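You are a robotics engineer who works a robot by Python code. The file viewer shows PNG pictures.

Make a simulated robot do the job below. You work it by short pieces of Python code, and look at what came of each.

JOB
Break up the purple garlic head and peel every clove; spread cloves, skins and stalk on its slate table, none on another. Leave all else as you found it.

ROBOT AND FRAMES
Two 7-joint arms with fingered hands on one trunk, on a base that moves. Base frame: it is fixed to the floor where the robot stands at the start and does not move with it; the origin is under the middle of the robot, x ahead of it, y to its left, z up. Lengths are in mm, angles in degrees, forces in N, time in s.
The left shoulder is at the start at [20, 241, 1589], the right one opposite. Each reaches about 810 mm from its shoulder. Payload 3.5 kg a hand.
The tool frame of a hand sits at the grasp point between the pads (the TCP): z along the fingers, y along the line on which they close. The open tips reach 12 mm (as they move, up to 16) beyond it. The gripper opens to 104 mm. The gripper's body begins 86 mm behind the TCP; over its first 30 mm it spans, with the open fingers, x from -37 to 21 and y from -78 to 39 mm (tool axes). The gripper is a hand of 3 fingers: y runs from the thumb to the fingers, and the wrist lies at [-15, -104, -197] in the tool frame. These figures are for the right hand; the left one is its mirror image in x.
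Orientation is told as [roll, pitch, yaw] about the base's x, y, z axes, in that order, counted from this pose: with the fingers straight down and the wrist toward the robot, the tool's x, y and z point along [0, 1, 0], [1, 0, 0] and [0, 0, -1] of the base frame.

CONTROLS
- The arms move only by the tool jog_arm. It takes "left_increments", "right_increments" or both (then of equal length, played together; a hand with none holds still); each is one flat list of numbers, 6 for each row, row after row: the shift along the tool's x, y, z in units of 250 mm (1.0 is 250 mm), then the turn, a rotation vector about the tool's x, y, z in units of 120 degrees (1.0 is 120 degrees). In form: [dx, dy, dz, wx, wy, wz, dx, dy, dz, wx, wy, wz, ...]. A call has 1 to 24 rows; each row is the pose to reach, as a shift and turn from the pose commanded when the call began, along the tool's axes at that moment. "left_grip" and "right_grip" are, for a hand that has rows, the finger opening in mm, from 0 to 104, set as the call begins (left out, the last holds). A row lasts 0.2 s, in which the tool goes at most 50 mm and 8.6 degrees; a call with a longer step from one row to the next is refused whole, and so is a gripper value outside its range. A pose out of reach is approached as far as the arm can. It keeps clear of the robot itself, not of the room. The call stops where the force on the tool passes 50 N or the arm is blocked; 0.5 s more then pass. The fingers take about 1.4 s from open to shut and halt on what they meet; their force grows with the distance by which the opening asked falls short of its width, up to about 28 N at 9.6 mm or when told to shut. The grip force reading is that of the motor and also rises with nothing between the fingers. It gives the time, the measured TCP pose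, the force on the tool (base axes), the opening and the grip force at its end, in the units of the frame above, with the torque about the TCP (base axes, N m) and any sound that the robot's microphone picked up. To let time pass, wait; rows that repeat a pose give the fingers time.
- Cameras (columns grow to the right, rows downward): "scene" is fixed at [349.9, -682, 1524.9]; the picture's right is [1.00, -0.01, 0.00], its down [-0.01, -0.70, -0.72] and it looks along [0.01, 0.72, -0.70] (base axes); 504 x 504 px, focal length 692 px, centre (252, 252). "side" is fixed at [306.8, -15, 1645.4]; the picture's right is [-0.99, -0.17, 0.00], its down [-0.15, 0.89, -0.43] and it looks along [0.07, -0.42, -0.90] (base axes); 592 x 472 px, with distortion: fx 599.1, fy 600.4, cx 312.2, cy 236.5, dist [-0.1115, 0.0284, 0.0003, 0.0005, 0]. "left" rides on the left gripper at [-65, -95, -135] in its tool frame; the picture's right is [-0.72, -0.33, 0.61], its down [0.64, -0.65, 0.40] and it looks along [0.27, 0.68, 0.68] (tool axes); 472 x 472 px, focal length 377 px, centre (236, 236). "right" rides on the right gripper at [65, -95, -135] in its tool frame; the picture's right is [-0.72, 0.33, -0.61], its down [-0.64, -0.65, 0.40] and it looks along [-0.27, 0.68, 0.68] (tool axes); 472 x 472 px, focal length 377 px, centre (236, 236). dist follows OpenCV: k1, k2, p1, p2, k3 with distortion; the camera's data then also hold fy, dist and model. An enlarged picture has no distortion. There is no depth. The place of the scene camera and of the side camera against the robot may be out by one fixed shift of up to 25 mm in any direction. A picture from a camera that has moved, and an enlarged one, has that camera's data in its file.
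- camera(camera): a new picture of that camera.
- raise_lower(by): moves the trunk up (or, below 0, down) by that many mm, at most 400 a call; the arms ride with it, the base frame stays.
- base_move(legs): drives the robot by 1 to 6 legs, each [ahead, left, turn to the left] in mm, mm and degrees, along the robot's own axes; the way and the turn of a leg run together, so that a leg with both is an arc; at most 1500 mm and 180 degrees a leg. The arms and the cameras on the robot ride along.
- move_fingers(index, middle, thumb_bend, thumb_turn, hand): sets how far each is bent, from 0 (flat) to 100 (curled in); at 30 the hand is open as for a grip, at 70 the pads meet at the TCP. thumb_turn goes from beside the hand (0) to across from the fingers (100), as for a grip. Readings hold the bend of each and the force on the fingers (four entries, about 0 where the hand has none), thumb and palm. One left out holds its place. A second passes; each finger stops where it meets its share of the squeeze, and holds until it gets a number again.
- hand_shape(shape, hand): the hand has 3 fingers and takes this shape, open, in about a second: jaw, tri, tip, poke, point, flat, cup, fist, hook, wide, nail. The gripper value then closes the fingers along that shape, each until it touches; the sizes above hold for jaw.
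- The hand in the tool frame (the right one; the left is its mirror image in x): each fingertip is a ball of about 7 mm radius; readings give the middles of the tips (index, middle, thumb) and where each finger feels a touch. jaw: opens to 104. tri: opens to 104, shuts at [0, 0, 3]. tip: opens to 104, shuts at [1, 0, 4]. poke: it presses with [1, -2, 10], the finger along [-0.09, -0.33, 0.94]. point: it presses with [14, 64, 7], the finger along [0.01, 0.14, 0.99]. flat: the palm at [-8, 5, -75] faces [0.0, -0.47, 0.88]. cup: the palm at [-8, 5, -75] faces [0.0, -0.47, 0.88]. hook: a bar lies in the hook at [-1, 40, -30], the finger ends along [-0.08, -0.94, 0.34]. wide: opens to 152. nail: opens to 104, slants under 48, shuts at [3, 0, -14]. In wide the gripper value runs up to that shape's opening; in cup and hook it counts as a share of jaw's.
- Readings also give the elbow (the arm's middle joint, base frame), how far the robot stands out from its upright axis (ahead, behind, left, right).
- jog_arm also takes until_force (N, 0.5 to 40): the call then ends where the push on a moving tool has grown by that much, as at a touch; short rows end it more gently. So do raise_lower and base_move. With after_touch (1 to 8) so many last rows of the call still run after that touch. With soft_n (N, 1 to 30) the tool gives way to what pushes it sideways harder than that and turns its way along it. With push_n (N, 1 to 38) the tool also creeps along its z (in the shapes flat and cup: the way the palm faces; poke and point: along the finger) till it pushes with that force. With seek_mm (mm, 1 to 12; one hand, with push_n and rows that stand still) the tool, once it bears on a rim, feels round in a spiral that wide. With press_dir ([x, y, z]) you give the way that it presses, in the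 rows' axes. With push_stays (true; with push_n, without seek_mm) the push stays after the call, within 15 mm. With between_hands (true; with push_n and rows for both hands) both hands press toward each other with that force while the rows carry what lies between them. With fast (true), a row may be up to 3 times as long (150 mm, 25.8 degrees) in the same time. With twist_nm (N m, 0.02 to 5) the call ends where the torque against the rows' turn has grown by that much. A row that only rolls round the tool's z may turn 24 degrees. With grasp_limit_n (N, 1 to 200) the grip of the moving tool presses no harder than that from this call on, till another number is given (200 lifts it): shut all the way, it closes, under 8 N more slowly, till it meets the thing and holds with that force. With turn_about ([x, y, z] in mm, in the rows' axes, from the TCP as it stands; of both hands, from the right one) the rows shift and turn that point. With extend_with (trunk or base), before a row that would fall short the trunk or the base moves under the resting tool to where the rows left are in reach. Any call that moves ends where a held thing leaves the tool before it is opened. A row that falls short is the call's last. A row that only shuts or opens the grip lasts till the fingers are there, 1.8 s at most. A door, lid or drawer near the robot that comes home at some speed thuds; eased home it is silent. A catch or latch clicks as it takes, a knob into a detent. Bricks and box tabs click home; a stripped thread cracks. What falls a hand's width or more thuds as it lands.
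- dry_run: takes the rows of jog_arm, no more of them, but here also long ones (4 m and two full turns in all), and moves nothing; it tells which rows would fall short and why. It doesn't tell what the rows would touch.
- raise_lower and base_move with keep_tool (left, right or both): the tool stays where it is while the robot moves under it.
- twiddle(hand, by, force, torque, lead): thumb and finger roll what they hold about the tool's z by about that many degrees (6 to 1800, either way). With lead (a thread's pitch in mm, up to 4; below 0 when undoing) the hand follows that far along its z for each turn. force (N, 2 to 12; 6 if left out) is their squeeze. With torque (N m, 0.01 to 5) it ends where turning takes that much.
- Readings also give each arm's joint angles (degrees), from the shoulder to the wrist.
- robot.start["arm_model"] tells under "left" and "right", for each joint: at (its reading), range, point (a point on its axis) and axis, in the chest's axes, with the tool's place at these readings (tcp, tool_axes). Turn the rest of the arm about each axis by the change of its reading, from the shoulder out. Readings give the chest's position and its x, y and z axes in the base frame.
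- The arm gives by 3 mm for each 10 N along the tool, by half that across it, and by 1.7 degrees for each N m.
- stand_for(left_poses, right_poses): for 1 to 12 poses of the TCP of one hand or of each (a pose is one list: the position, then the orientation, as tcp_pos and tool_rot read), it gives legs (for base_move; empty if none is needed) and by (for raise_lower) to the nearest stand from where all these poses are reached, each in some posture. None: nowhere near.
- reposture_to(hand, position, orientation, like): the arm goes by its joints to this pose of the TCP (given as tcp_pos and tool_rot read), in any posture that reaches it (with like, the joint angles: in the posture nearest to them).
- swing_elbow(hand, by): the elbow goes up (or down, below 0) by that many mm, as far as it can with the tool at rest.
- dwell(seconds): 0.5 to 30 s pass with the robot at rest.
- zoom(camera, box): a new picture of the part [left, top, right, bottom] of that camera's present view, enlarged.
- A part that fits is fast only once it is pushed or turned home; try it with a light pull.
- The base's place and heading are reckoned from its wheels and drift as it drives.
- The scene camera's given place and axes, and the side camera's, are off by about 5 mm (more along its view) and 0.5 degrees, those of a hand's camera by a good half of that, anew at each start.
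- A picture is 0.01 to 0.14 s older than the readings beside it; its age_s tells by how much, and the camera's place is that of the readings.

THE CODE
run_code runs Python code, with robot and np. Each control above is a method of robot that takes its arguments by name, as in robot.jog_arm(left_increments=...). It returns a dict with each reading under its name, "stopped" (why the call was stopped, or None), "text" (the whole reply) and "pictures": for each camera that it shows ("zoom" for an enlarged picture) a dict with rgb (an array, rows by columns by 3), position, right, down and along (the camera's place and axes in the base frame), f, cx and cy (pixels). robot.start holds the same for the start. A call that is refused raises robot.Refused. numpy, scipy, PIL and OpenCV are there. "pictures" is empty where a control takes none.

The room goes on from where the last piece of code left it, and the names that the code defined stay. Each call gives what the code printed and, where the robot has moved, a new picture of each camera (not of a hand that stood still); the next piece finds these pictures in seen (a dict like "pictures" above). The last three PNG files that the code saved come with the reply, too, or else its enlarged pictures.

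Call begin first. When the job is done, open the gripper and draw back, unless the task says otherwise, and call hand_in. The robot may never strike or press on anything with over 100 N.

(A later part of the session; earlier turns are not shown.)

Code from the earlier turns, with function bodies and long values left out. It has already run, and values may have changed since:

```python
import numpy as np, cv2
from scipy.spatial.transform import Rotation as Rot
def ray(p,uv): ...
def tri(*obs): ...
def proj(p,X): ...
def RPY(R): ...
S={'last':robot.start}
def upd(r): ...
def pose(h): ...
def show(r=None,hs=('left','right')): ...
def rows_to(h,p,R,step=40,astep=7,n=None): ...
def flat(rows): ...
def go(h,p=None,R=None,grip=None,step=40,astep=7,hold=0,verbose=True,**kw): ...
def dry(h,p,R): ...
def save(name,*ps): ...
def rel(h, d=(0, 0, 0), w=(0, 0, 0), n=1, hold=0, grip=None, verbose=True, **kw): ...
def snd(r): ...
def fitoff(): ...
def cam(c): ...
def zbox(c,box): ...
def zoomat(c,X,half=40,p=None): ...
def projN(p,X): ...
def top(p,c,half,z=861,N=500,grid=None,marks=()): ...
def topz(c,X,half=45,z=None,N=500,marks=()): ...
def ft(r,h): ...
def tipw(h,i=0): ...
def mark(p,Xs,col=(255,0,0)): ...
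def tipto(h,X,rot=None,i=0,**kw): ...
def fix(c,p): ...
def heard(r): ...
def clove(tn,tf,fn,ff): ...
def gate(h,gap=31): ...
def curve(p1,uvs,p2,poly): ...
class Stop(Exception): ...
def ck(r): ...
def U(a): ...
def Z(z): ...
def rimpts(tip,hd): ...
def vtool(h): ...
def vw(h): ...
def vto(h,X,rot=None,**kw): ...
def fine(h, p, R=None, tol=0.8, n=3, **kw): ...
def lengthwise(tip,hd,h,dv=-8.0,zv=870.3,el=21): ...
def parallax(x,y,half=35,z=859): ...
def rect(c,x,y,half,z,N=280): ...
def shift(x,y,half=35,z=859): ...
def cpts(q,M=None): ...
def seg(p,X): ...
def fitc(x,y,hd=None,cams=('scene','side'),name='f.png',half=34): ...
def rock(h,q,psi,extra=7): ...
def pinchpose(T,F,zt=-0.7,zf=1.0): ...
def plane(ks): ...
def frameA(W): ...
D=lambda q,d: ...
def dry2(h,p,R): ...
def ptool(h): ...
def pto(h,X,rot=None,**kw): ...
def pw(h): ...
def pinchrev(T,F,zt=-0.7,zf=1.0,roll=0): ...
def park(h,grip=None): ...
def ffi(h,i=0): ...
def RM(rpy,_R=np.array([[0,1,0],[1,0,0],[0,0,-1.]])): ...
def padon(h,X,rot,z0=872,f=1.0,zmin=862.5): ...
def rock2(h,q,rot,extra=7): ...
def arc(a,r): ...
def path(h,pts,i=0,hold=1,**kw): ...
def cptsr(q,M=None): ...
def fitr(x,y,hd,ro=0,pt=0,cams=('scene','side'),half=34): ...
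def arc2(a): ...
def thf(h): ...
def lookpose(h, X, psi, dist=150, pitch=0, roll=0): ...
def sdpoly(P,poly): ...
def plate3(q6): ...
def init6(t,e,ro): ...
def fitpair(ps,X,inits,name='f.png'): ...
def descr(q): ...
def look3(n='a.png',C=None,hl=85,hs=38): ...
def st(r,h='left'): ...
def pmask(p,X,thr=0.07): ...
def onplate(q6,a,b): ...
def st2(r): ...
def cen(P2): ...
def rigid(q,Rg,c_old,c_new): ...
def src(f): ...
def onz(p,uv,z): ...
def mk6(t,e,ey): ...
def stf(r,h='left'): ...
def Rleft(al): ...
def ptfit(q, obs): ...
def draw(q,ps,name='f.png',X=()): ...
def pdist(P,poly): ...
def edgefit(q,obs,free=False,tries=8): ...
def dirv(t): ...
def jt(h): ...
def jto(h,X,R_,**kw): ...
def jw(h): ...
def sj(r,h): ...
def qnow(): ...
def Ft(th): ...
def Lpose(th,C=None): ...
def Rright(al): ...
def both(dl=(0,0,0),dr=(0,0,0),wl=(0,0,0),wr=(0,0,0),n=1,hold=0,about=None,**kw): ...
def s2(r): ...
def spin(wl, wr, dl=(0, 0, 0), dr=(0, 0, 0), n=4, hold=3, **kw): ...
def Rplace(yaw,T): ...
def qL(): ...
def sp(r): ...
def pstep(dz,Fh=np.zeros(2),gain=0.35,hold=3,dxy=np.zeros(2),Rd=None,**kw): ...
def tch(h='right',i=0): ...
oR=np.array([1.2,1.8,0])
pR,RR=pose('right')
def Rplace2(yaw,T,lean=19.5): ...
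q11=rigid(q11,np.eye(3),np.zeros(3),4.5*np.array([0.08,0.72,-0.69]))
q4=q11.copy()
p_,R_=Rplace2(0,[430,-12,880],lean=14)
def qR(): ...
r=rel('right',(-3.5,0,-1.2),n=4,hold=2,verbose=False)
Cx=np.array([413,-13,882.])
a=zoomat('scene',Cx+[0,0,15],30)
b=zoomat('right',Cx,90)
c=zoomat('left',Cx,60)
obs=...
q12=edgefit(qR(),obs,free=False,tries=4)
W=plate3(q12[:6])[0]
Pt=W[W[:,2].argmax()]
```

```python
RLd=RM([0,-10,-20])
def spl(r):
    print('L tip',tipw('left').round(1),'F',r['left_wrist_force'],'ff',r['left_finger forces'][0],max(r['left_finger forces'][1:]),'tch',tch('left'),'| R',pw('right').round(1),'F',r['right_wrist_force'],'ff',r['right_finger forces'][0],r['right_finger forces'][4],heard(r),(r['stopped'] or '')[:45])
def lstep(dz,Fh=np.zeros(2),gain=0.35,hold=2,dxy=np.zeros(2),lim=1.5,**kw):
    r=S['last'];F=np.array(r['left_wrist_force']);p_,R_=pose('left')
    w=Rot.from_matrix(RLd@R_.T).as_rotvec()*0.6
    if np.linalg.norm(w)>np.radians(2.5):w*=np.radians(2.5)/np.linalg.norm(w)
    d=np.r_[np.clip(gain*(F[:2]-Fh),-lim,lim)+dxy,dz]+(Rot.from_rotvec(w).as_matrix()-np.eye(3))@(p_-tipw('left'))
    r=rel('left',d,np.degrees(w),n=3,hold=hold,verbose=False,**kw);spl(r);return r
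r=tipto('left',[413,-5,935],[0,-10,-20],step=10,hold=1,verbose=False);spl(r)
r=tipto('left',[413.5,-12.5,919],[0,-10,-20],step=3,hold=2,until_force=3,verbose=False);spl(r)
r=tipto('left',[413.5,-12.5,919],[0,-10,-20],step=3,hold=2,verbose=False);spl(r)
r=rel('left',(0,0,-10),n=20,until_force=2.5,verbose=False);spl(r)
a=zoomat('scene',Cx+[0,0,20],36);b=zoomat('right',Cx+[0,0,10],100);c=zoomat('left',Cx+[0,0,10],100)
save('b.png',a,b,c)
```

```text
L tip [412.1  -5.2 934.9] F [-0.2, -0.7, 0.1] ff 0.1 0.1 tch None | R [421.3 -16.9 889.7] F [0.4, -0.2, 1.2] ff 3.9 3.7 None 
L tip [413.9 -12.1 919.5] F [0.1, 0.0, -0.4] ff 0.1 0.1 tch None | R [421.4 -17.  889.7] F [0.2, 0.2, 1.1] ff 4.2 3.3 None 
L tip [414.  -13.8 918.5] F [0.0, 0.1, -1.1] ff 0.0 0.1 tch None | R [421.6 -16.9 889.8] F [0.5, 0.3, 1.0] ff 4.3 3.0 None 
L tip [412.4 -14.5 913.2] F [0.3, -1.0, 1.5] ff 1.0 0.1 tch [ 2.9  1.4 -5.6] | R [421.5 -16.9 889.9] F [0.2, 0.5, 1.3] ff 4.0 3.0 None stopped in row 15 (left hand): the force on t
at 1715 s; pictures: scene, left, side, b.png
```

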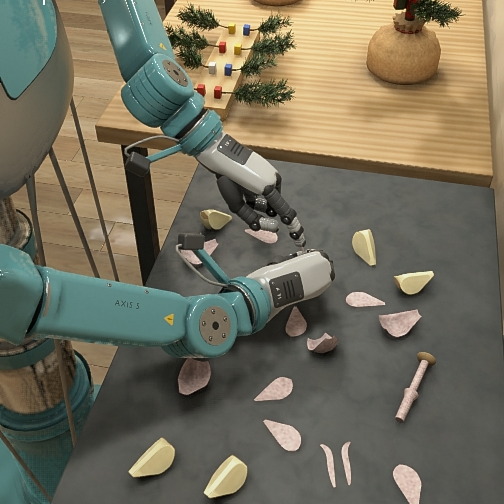

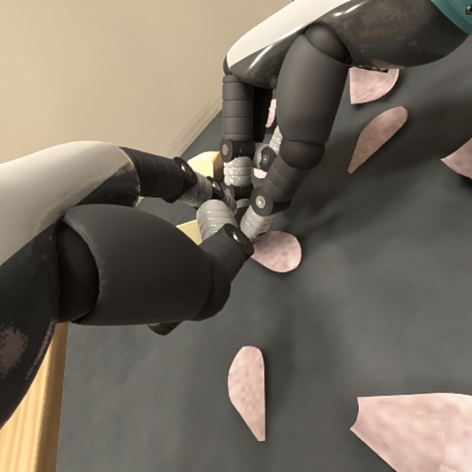

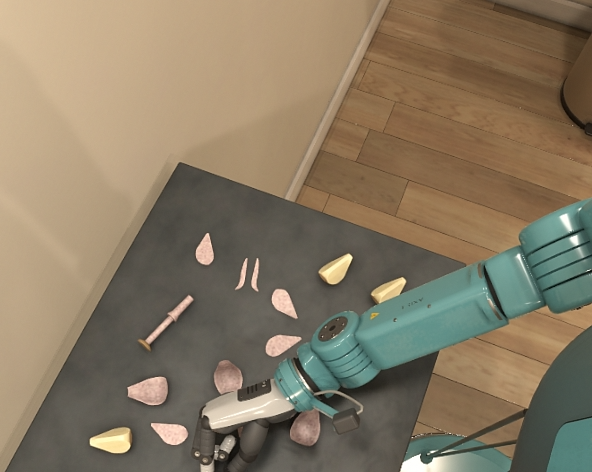

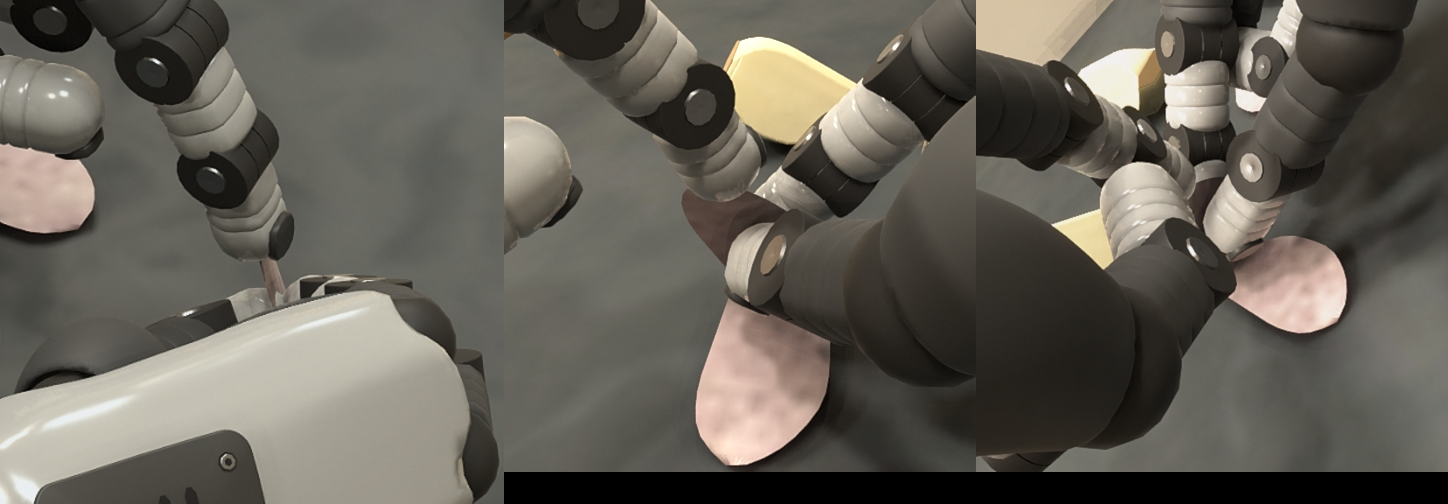

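```python
r=rel('left',(0,0,3),n=2,verbose=False)
r=rel('left',(4.0,2.0,0),n=3,hold=2,verbose=False);spl(r)
r=rel('left',(0,0,-7),n=14,until_force=2.5,verbose=False);spl(r)
for k in range(8):
    Fz=S['last']['left_wrist_force'][2]
    r=lstep(-2.0,Fh=np.array([0.15*Fz,0]))
    if r['stopped'] or r['left_wrist_force'][2]>14 or tipw('left')[2]<905:break
a=zoomat('scene',Cx+[0,0,20],36);b=zoomat('right',Cx+[0,0,10],100);c=zoomat('left',Cx+[0,0,10],100)
save('b.png',a,b,c)
```

```text
L tip [415.9 -10.6 916.1] F [0.4, -0.2, 0.4] ff 0.0 0.1 tch None | R [421.6 -17.  889.9] F [1.0, 0.5, 0.9] ff 3.7 3.4 None 
L tip [417.8 -12.3 912.8] F [1.3, -0.6, 1.3] ff 1.4 0.1 tch [-3.2  0.4 -4.7] | R [420.9 -16.8 889.5] F [-0.7, -0.2, 0.2] ff 3.6 3.3 None stopped in row 11 (left hand): the force on t
L tip [417.8 -12.3 911.4] F [0.8, -0.4, 3.0] ff 2.9 0.1 tch [-2.9  0.5 -4.1] | R [420.9 -17.  889.4] F [-0.6, -0.5, 1.2] ff 3.5 3.4 None 
L tip [419.  -12.8 911.8] F [1.8, 0.2, 4.6] ff 4.6 0.1 tch [-4.7  0.8 -2.9] | R [420.8 -17.1 889.4] F [-0.1, 0.2, 0.1] ff 3.4 3.5 None 
L tip [419.7 -12.2 909.6] F [2.3, -0.1, 5.6] ff 5.8 0.1 tch [-3.2  0.2 -2.6] | R [420.8 -16.9 889.5] F [-0.4, 0.4, 1.1] ff 3.2 3.5 None 
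L tip [421.  -10.9 909.1] F [2.7, 0.3, 5.0] ff 5.8 0.1 tch [-2.5  0.5 -2.3] | R [420.5 -16.7 889.8] F [-1.7, 0.1, 0.6] ff 2.9 3.7 None 
L tip [417.8 -11.1 904.8] F [3.6, 0.5, 4.5] ff 4.9 0.1 tch [-1.9 -1.5  0.4] | R [419.4 -16.3 889.8] F [-3.1, -0.7, 0.1] ff 4.2 4.9 None
at 1725 s; pictures: scene, left, side, b.png
```

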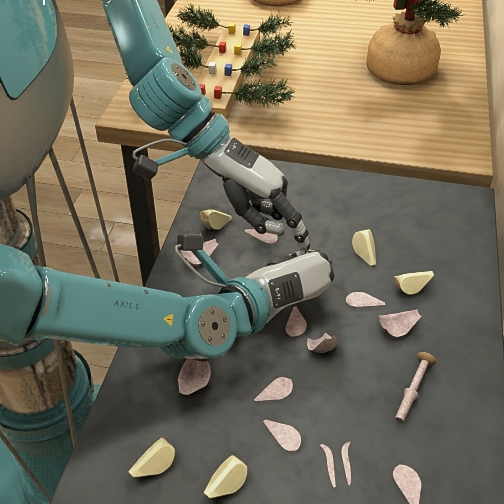

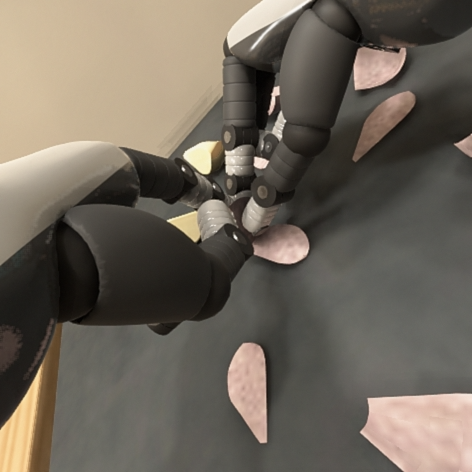

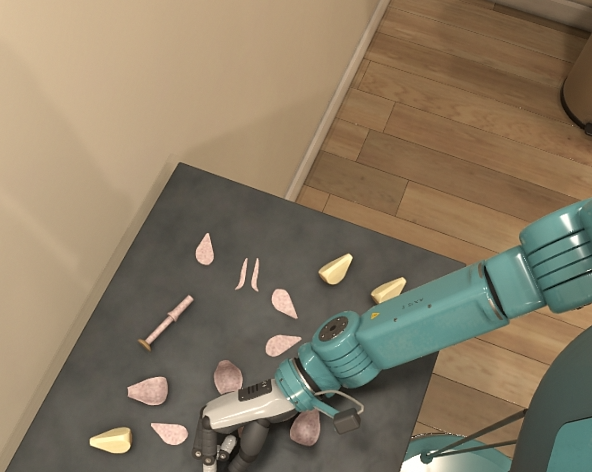

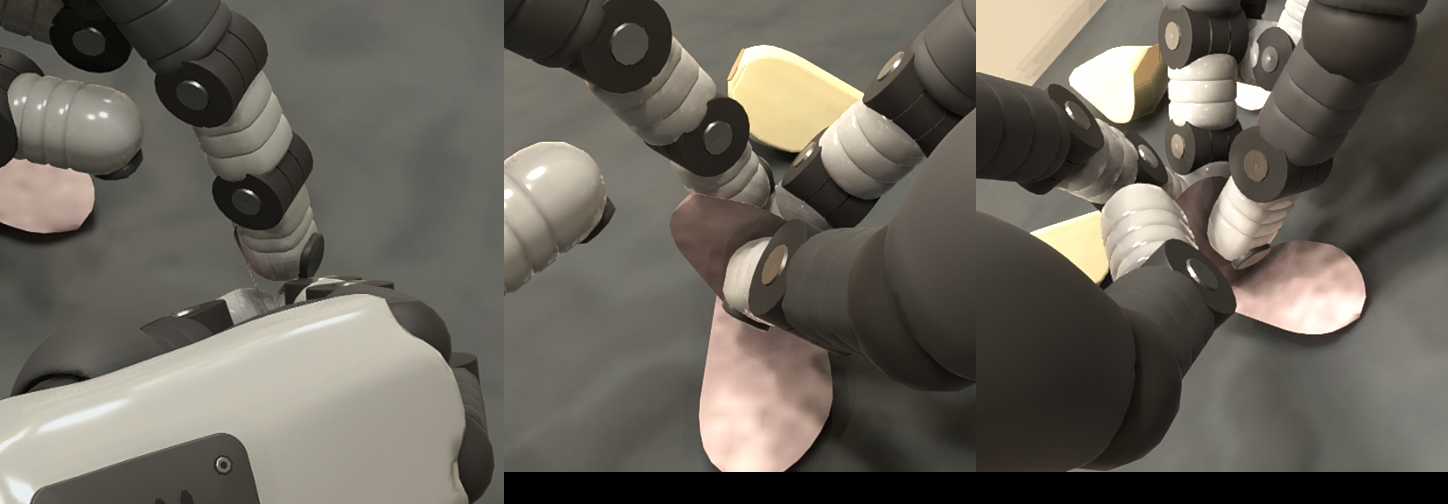

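```python
r=rel('left',(2,0,14),n=5,hold=1,verbose=False);spl(r)
X=np.array([413.3,-12.3,917.5])
for k in range(3):
    r=tipto('left',X,[0,-10,-20],step=3,hold=2,verbose=False)
    r=tipto('left',X,[0,-10,-20],step=3,hold=2,verbose=False)
    r=rel('left',(0,0,-9),n=18,until_force=3,verbose=False);spl(r)
    t=tch('left')
    if t is None: r=rel('left',(0,0,-1.5),n=3,hold=1,verbose=False);spl(r);t=tch('left')
    if t is None or (abs(t[0]+0.3)<0.9 and abs(t[1])<2):break
    X[:2]+=t[:2]-[-0.3,0]
    r=rel('left',(0,0,4),n=2,verbose=False)
a=zoomat('scene',Cx+[0,0,20],36);b=zoomat('right',Cx+[0,0,10],100);c=zoomat('left',Cx+[0,0,10],100)
save('b.png',a,b,c)
```

```text
L tip [420.3 -12.  915.9] F [0.6, 0.2, -0.7] ff 0.0 0.1 tch None | R [420.8 -16.8 888.7] F [-0.4, 0.7, 0.5] ff 3.1 3.3 None 
L tip [414.  -13.6 912.1] F [0.8, -0.7, 1.9] ff 1.9 0.1 tch [ 2.   2.6 -4.6] | R [420.9 -16.5 889.8] F [-0.4, 1.0, -1.5] ff 2.7 3.3 None stopped in row 18 (left hand): the force on t
L tip [417.2 -10.2 913.1] F [0.2, -0.8, 0.8] ff 1.8 0.1 tch [-3.3  0.7 -5.5] | R [420.5 -15.9 889.8] F [-0.5, 0.5, 0.1] ff 2.7 3.4 None stopped in row 15 (left hand): the force on t
L tip [413.2 -10.  911.8] F [-0.7, -0.5, 1.7] ff 1.7 0.1 tch [ 2.2  0.4 -4.9] | R [421.6 -14.6 889.1] F [-0.1, 1.0, -0.9] ff 3.5 3.8 None stopped in row 14 (left hand): the force on t
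at 1746 s; pictures: scene, left, side, b.png
```

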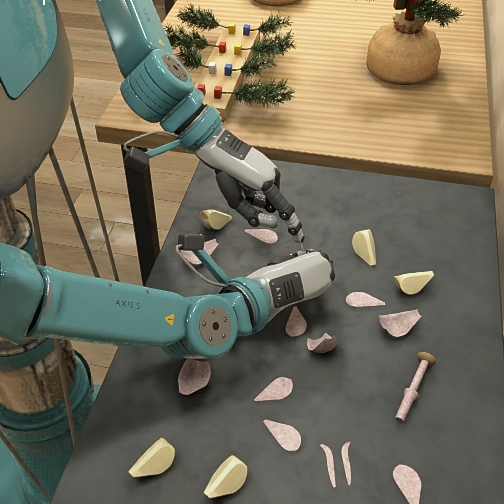

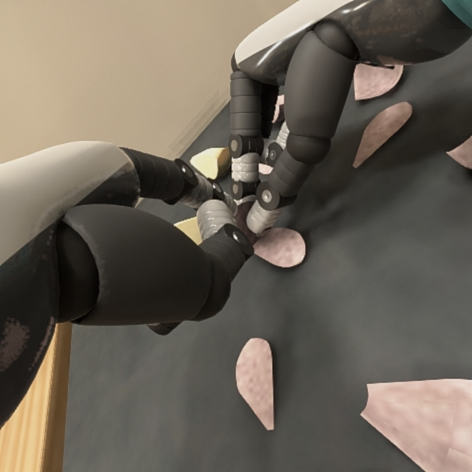

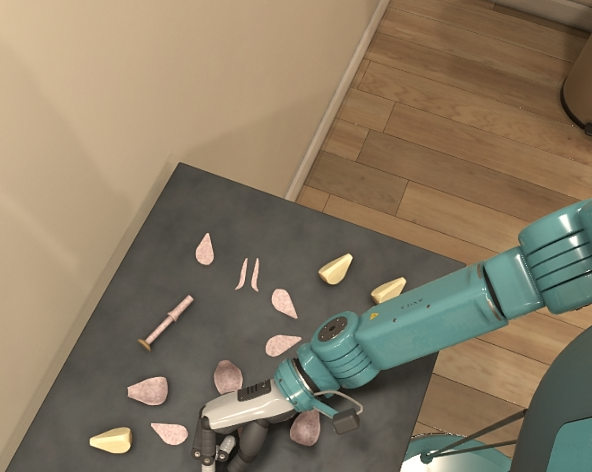

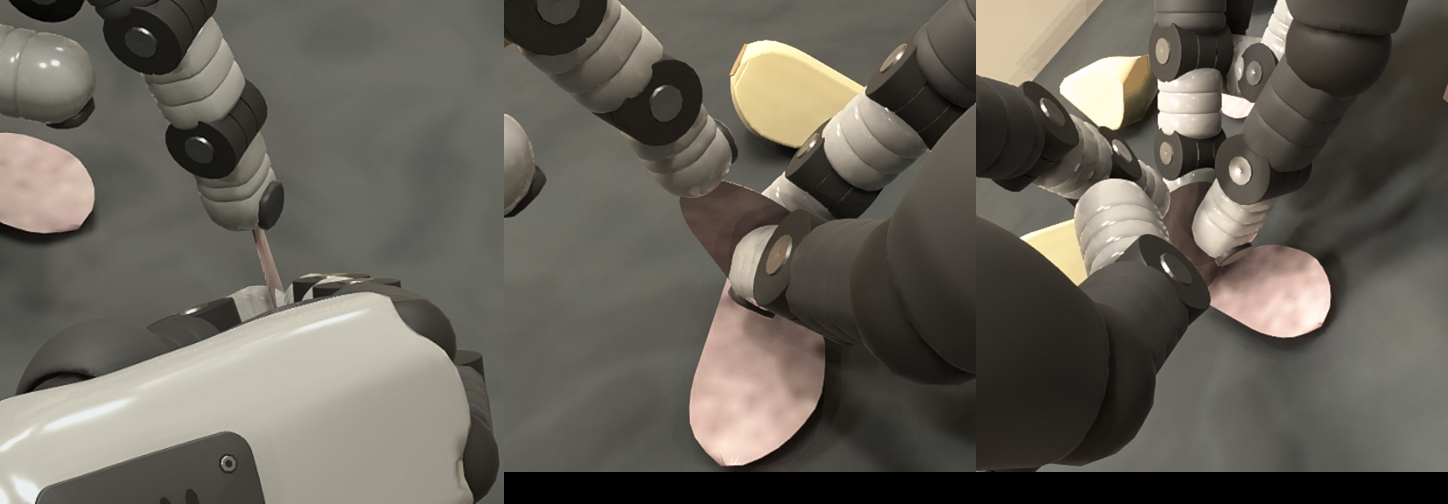

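```python
r=rel('left',(0,0,8),n=2,verbose=False)
tL=np.array(S['last']['left_fingertips'][0]);print(S['last']['left_joint angles'])
for pi in(8,15,22):
  for yw in(-10,-20):
    for dz in(0,-45):
        R_=RM([0,pi,yw]);print(pi,yw,end=' ');dry2('left',np.array([412+dz*0.5,-11,912+dz])-R_@tL,R_)
```

```text
[21.8, 23.9, -76.2, 96.4, -18.1, -54.3, 69.3]
8 -10 left [354.  14. 921.]  every row is in reach
8 -10 left [331.  14. 876.]  every row is in reach
8 -20 left [359.  23. 921.]  every row is in reach
8 -20 left [336.  23. 876.]  every row is in reach
15 -10 left [355.  13. 929.]  every row is in reach
15 -10 left [333.  13. 884.]  every row is in reach
15 -20 left [360.  23. 929.]  every row is in reach
15 -20 left [338.  23. 884.]  every row is in reach
22 -10 left [358.  13. 936.]  every row is in reach
22 -10 left [335.  13. 891.]  every row is in reach
22 -20 left [363.  22. 936.]  every row is in reach
22 -20 left [340.  22. 891.]  every row is in reach
at 1746 s; pictures: scene, left, side
```

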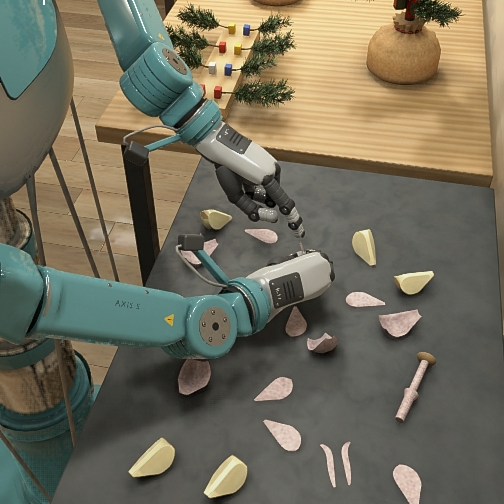

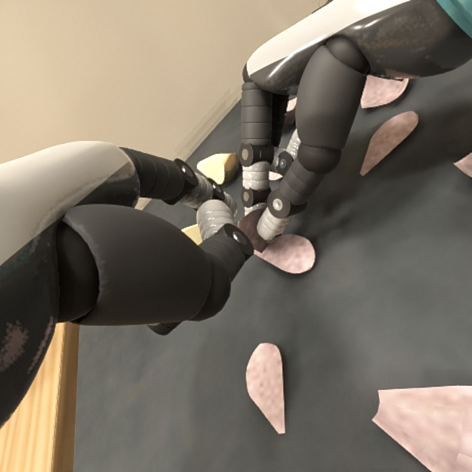

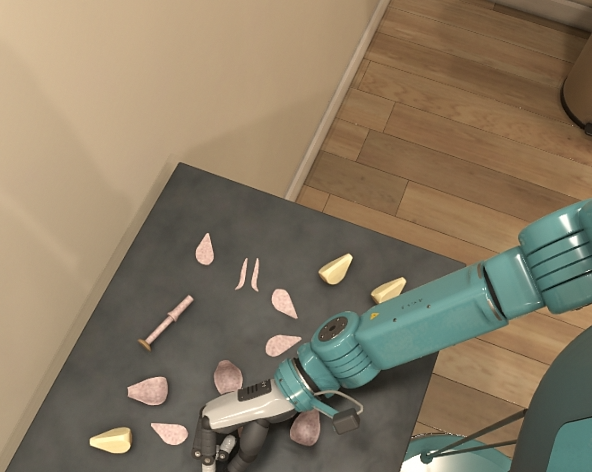

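```python
RLd=RM([0,12,-10])
X=np.array([412.7,-10.8,919])
r=tipto('left',X+[0,0,3],[0,12,-10],step=4,astep=4,hold=2,verbose=False)
r=tipto('left',X,[0,12,-10],step=3,hold=2,verbose=False);spl(r)
a0=zoomat('scene',np.array([413,-12,910.]),16)
r=rel('left',(0,0,-10),n=20,until_force=3,verbose=False);spl(r)
for k in range(6):
    Fz=S['last']['left_wrist_force'][2]
    r=lstep(-1.6,Fh=np.array([0.05*Fz,0]),gain=0.25)
    if r['stopped'] or r['left_wrist_force'][2]>11 or tipw('left')[2]<906:break
a=zoomat('scene',np.array([413,-12,910.]),16);b=zoomat('right',Cx+[0,0,10],100);c=zoomat('left',Cx+[0,0,10],100)
save('a.png',a0,a);save('b.png',b,c)
```

```text
L tip [411.3  -9.  919.5] F [0.7, -0.4, 0.1] ff 0.1 0.0 tch None | R [422.3 -15.9 889.3] F [-0.5, 0.2, 0.7] ff 3.8 3.8 None 
L tip [412.6 -10.2 914.1] F [0.2, 0.9, 0.7] ff 0.8 0.1 tch [ 2.6 -1.5 -5.2] | R [421.2 -16.5 888.7] F [-0.5, -0.5, -0.3] ff 3.4 3.7 None stopped in row 17 (left hand): the force on t
L tip [414.7 -10.1 913.6] F [-1.2, 0.8, 1.8] ff 3.0 0.1 tch [ 3.7 -2.3 -5.1] | R [421.6 -16.7 888.8] F [0.8, -1.0, -2.0] ff 3.8 3.0 None 
L tip [413.3  -9.4 912.9] F [-0.4, 0.4, 4.1] ff 4.8 0.1 tch [ 2.5 -1.2 -5.2] | R [420.9 -16.8 888.3] F [0.8, 1.2, -1.5] ff 3.3 3.5 None 
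L tip [412.3 -11.5 912.6] F [-2.5, 0.7, 7.3] ff 7.6 0.1 tch [ 2.8 -0.5 -6.2] | R [420.9 -16.7 889.1] F [1.9, -1.0, -2.3] ff 3.3 3.3 None 
L tip [414.2 -11.  912.8] F [-1.6, -0.8, 7.7] ff 9.1 0.0 tch [ 2.4 -1.1 -5.3] | R [420.8 -16.4 889.3] F [0.8, 0.3, -2.1] ff 3.6 3.2 None 
L tip [413.9 -10.9 913.4] F [-2.4, -1.2, 11.6] ff 13.3 0.0 tch [ 2.6 -0.1 -5.4] | R [420.7 -16.7 889.3] F [1.8, -1.6, -2.4] ff 3.5 2.7 None
at 1760 s; pictures: scene, left, side, a.png, b.png
```

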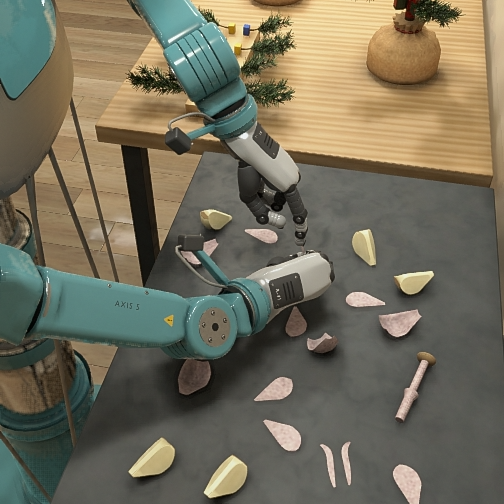

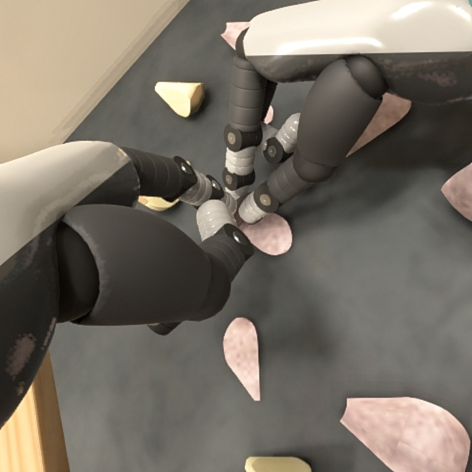

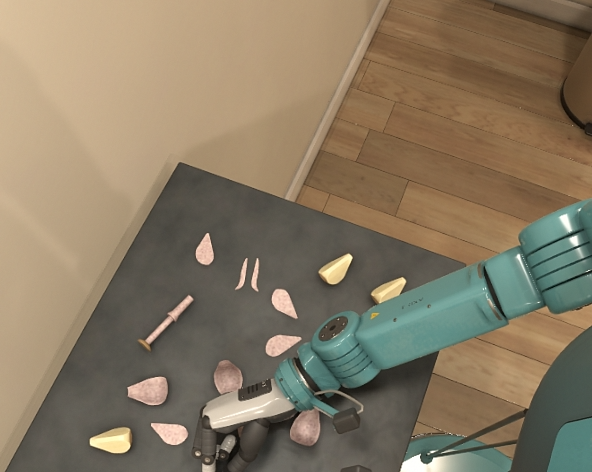

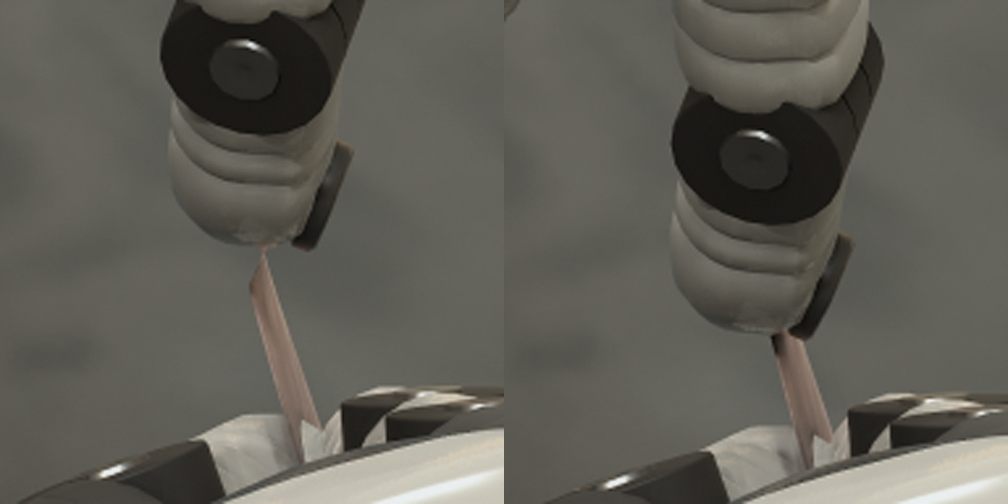

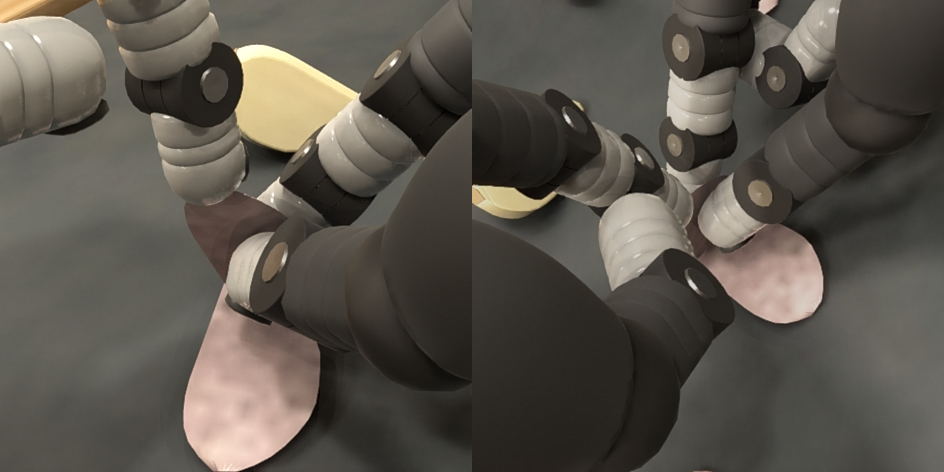

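```python
def load(Ft,kh,nmax=14,dz=-2.0):
    t0=tipw('left')
    for k in range(nmax):
        Fz=S['last']['left_wrist_force'][2]
        r=lstep(dz if Fz<Ft else 0,Fh=np.array([kh*Fz,0]),gain=0.3,lim=2.0)
        F=r['left_wrist_force'];t=tipw('left')
        if r['stopped'] or t[2]<t0[2]-3.5 or abs(t[0]-t0[0])>5 or abs(t[1]-t0[1])>4 or F[2]<Fz-4:print('change');break
        if F[2]>Ft and F[0]>kh*F[2]-1.5:break
load(27,0.12)
a=zoomat('scene',np.array([413,-12,910.]),16);b=zoomat('right',Cx+[0,0,10],100);c=zoomat('left',Cx+[0,0,10],100)
save('b.png',a,b,c)
```

```text
L tip [412.7 -10.8 911.1] F [-2.2, -0.1, 14.3] ff 15.9 0.1 tch [ 3.4 -1.6 -4.7] | R [420.7 -16.8 889.3] F [1.2, -2.3, -2.9] ff 3.7 2.9 None 
L tip [414.5 -13.3 912.8] F [-1.5, 0.6, 14.6] ff 17.1 0.1 tch [ 2.3 -0.6 -5.9] | R [420.6 -16.7 889.4] F [1.0, -2.7, -1.5] ff 3.5 3.0 None 
L tip [411.7 -13.7 910.6] F [0.0, -1.7, 18.2] ff 20.5 0.1 tch [ 3.9 -0.9 -3.9] | R [420.5 -16.8 889.5] F [1.8, -2.4, -1.5] ff 3.5 3.0 None 
L tip [413.5 -12.2 913.3] F [0.8, -1.1, 19.7] ff 24.2 0.1 tch [ 4.1 -1.6 -6.3] | R [420.5 -17.  889.4] F [1.4, -1.7, -1.9] ff 3.5 3.0 None 
L tip [414.3 -16.2 911.1] F [2.6, -0.9, 21.6] ff 32.4 0.1 tch [ 4.6  0.7 -4.2] | R [421.8 -15.5 889.4] F [1.8, -1.9, -0.6] ff 4.0 2.6 None 
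change
at 1766 s; pictures: scene, left, side, b.png
```

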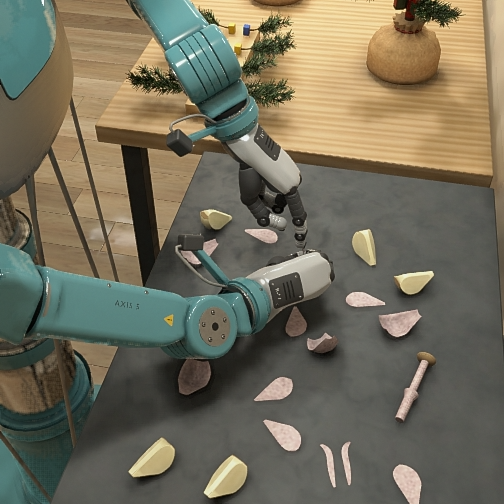

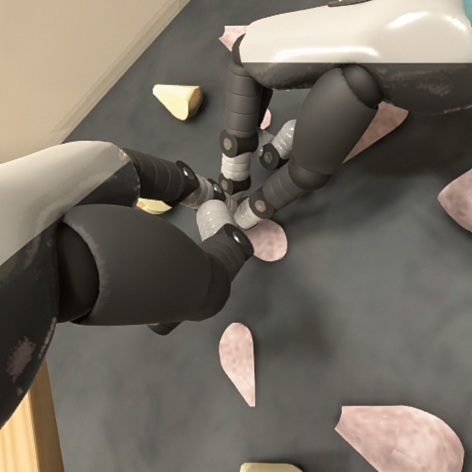

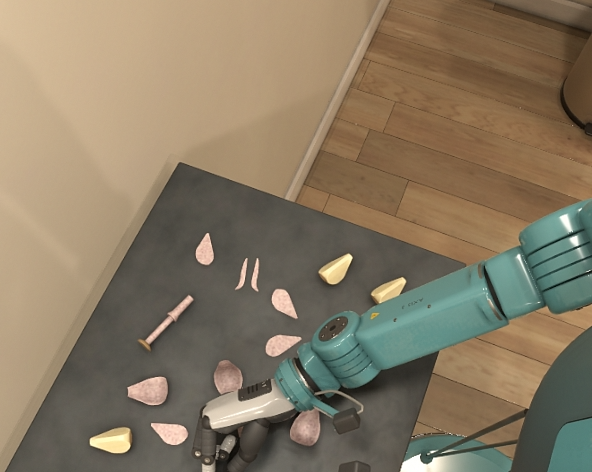

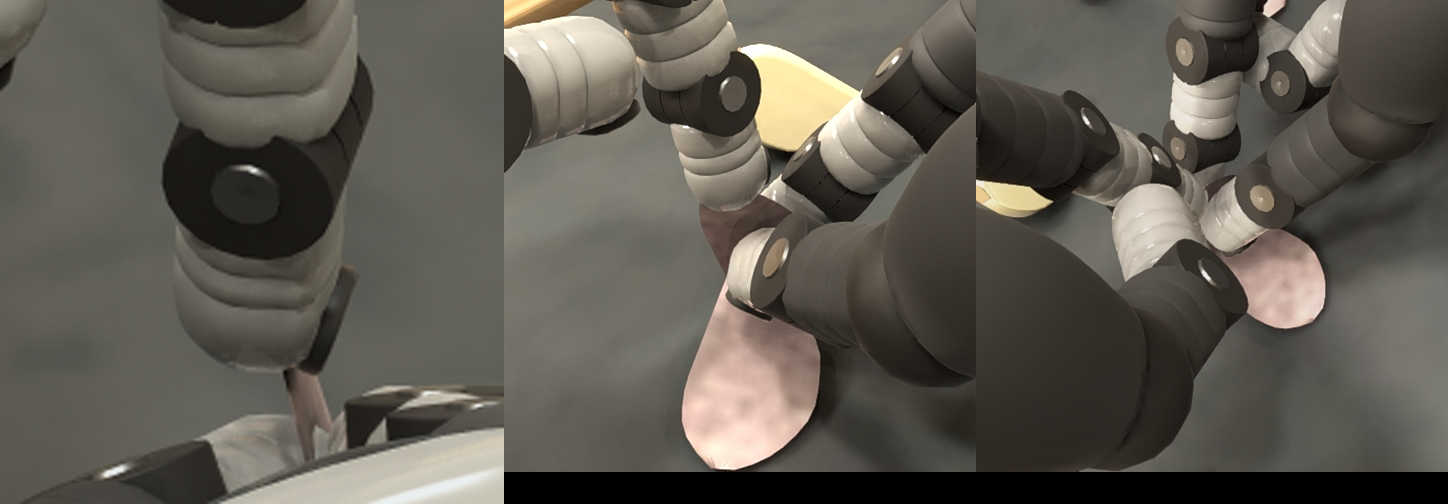

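```python
def lstep2(dz,Fx,yt=-11.5,gain=0.3,hold=2):
    F=S['last']['left_wrist_force'];y=np.mean([tipw('left')[1]])
    return lstep(dz,Fh=np.array([Fx,F[1]]),gain=gain,lim=2.0,dxy=np.array([0,np.clip(0.4*(yt-y),-1.2,1.2)]),hold=hold)
def load(Ft,kh,nmax=14,dz=-2.0,yt=-11.5):
    t0=tipw('left')
    for k in range(nmax):
        Fz=S['last']['left_wrist_force'][2]
        r=lstep2(dz if Fz<Ft else 0,kh*Fz,yt)
        F=r['left_wrist_force'];t=tipw('left')
        if r['stopped'] or t[2]<t0[2]-3.5 or abs(t[0]-t0[0])>5 or abs(t[1]-yt)>6.5 or F[2]<Fz-4:print('change');break
        if F[2]>Ft and F[0]>kh*F[2]-1.5:break
for k in range(4): r=lstep2(0,2.0)
load(32,0.12)
a=zoomat('scene',np.array([413,-12,910.]),16);b=zoomat('right',Cx+[0,0,10],100);c=zoomat('left',Cx+[0,0,10],100)
save('b.png',a,b,c)
```

```text
L tip [413.  -14.7 911.1] F [0.9, -1.1, 23.5] ff 32.9 0.0 tch [ 3.7 -1.1 -5. ] | R [421.7 -15.4 889.3] F [1.5, -1.3, 0.9] ff 4.0 2.6 None 
L tip [413.7 -14.1 911.7] F [1.5, -2.5, 20.6] ff 30.7 0.0 tch [ 4.9 -0.4 -5.4] | R [420.7 -15.1 890.6] F [1.3, 1.5, 1.3] ff 4.1 2.6 None 
L tip [406.5  -7.3 896.7] F [-0.2, 1.1, 0.0] ff 0.0 0.1 tch None | R [420.6 -15.7 889.2] F [-0.8, 1.3, 0.3] ff 3.2 3.2 None 
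L tip [406.1  -7.1 896.3] F [-0.5, 0.2, -0.2] ff 0.0 0.2 tch None | R [420.9 -15.7 889.2] F [0.1, -0.6, 0.9] ff 3.2 3.4 None 
L tip [405.1  -7.5 893.9] F [0.5, 0.7, 0.4] ff 0.0 0.1 tch [ 5.1 -5.6 -4.2] | R [421.8 -15.9 888.1] F [0.6, -1.1, 0.5] ff 3.7 4.5 None 
L tip [405.1  -9.2 893.1] F [-0.9, 1.4, 1.0] ff 0.0 0.1 tch [ 4.7 -4.9 -3.7] | R [422.4 -16.5 888.6] F [1.1, -1.9, -0.1] ff 3.7 5.8 None 
L tip [406.  -11.1 891.5] F [-2.3, 2.5, 3.7] ff 0.0 0.1 tch [ 3.2 -5.9 -3.4] | R [421.6 -16.5 887.5] F [2.6, -2.4, -1.9] ff 4.1 9.0 None 
change
at 1774 s; pictures: scene, left, side, b.png
```

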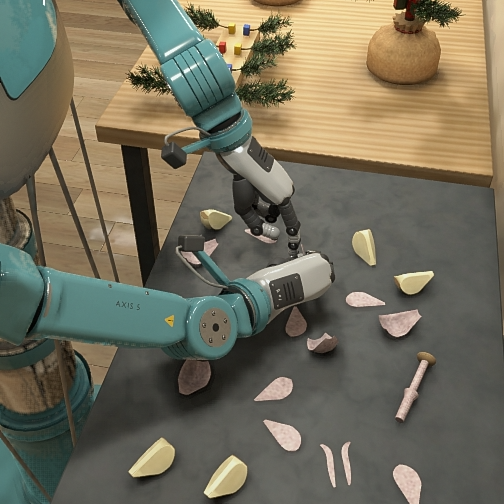

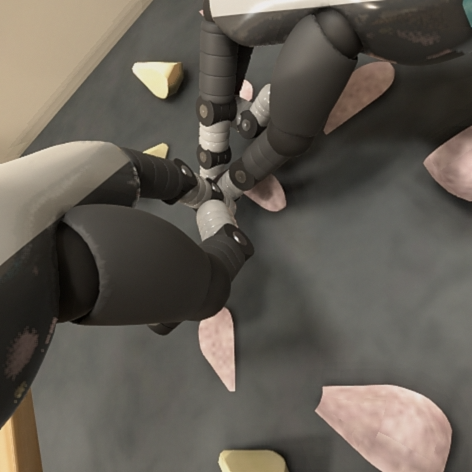

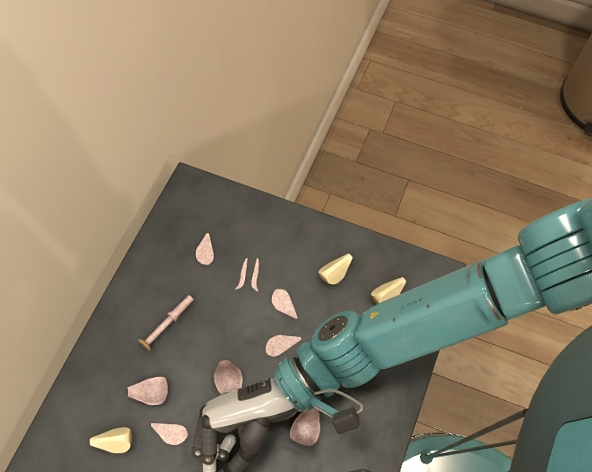

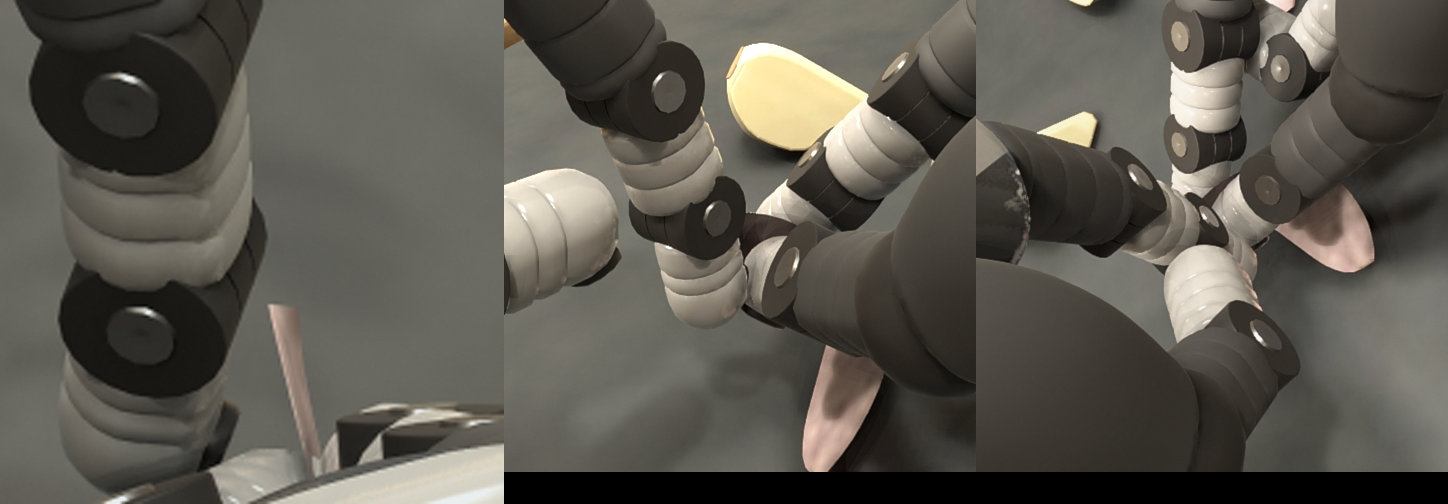

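```python
r=rel('left',(-5,10,6),n=3,verbose=False);spl(r)
r=tipto('left',[420,60,960],[0,-10,-30],step=15,hold=1,verbose=False)
r=rel('right',(0,0,25),n=5,hold=2,verbose=False);st(r,'right');print(r['right_fingertips'],r.get('right_touch'))
Cx=pw('right')+[-6,0,-10]
a=zoomat('scene',Cx+[0,0,15],36);b=zoomat('right',Cx,100);c=zoomat('left',Cx,70)
save('b.png',a,b,c)
```

```text
L tip [400.3  -0.6 896.9] F [0.8, -0.8, 0.1] ff 0.0 0.1 tch None | R [422.6 -16.  888.9] F [0.0, 0.0, -0.1] ff 3.7 3.6 None 
[421.1 -16.5 914.2] F [0.4, -0.1, 0.1] ff 3.7 3.8 open 0.3 None 
[[2.4, 5.2, 4.9], [-8.8, -4.4, -53.2], [0.4, -5.5, 2.8]] [[0.8, 0.2, 3.8], None, [1.2, -0.8, 3.8]]
at 1778 s; pictures: scene, right, left, side, b.png
```

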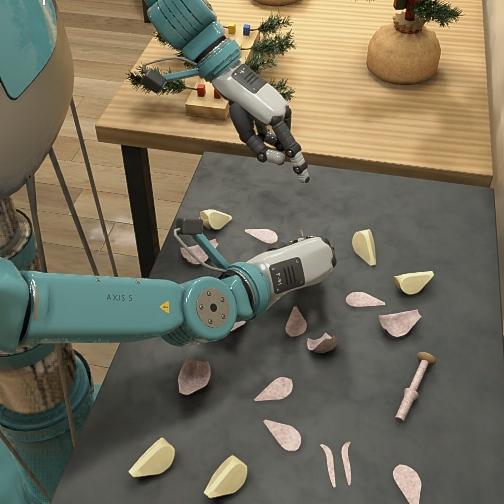

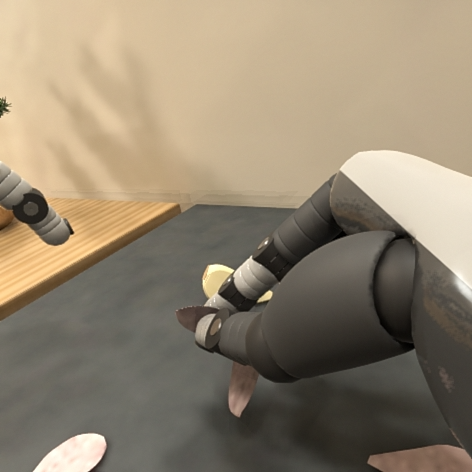

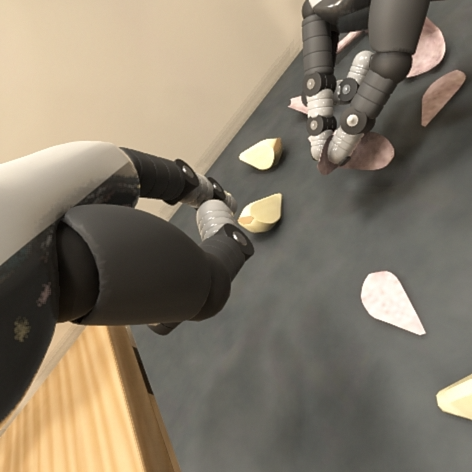

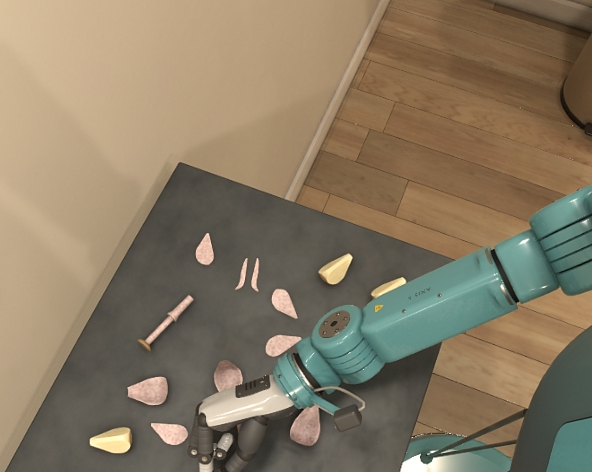

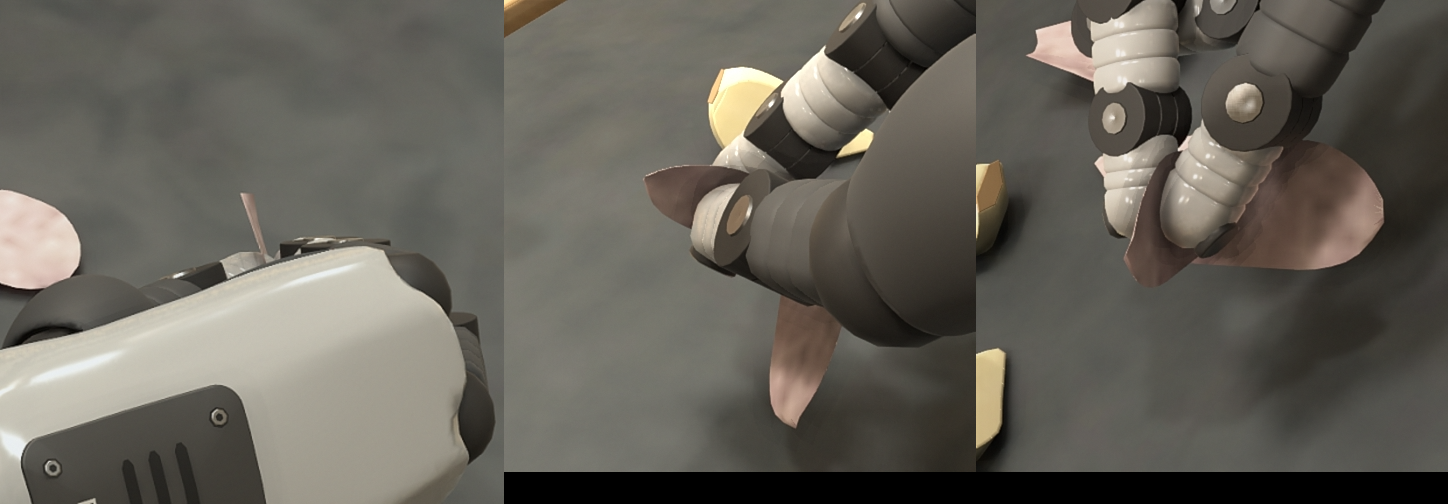

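```python
obs=[(0,c,[(148,260),(155,278),(170,287),(200,275),(222,252),(155,230),(165,190),(180,165),(195,153)]),
(1,c,[(215,264),(280,268),(330,270),(365,263),(392,245),(407,222),(406,198),(390,172),(360,148),(330,141),(119,160)]),
(0,b,[(139,176),(165,167),(205,165),(240,172),(148,203),(165,218),(188,227)]),
(1,b,[(276,295),(267,350),(266,400),(278,420),(291,428),(310,395),(328,345),(335,320)]),
(0,a,[(241,193),(252,194),(265,250),(250,230)])]
pin=onplate(q12[:6],31,-6);nn=plate3(q12[:6])[1][:,2]
q0=rigid(q12,Rot.from_rotvec(nn*np.radians(45)).as_matrix(),pin,pin+[0,0,25])
q13=edgefit(q0,obs,free=False,tries=8);descr(q13);draw(q13,[a,b,c],'f.png')
print('pinch on A',(plate3(q13[:6])[1].T@(pw('right')-q13[:3])).round(1))
```

```text
rms 2.41 x [-0.0, 0.0, -0.0, -0.0, 19.25, 7.39, 2.5, -6.8]
P tip [419.5 -21.3 906.6] ex [-0.48, 0.6, 0.64] ey [0.26, 0.8, -0.55] n [-0.84, -0.09, -0.54] zmin 906.4 zmax 941.2 cross at 12.7 [413.3 -13.7 914.8] seam in plate [0.03, -1.0, -0.0]
Q tip [426.9  -7.6 919.1] ex [-0.88, -0.34, -0.34] ey [0.0, 0.7, -0.71] n [0.48, -0.62, -0.62] zmin 897.5 zmax 921.1 cross at 15.0 [413.7 -12.7 914. ] seam in plate [0.32, -0.95, 0.0]
seam dir [-0.28, -0.78, 0.57] angle 89.49094747400785
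pinch on A [ 7.   0.1 -5.9]
at 1778 s; pictures: f.png
```

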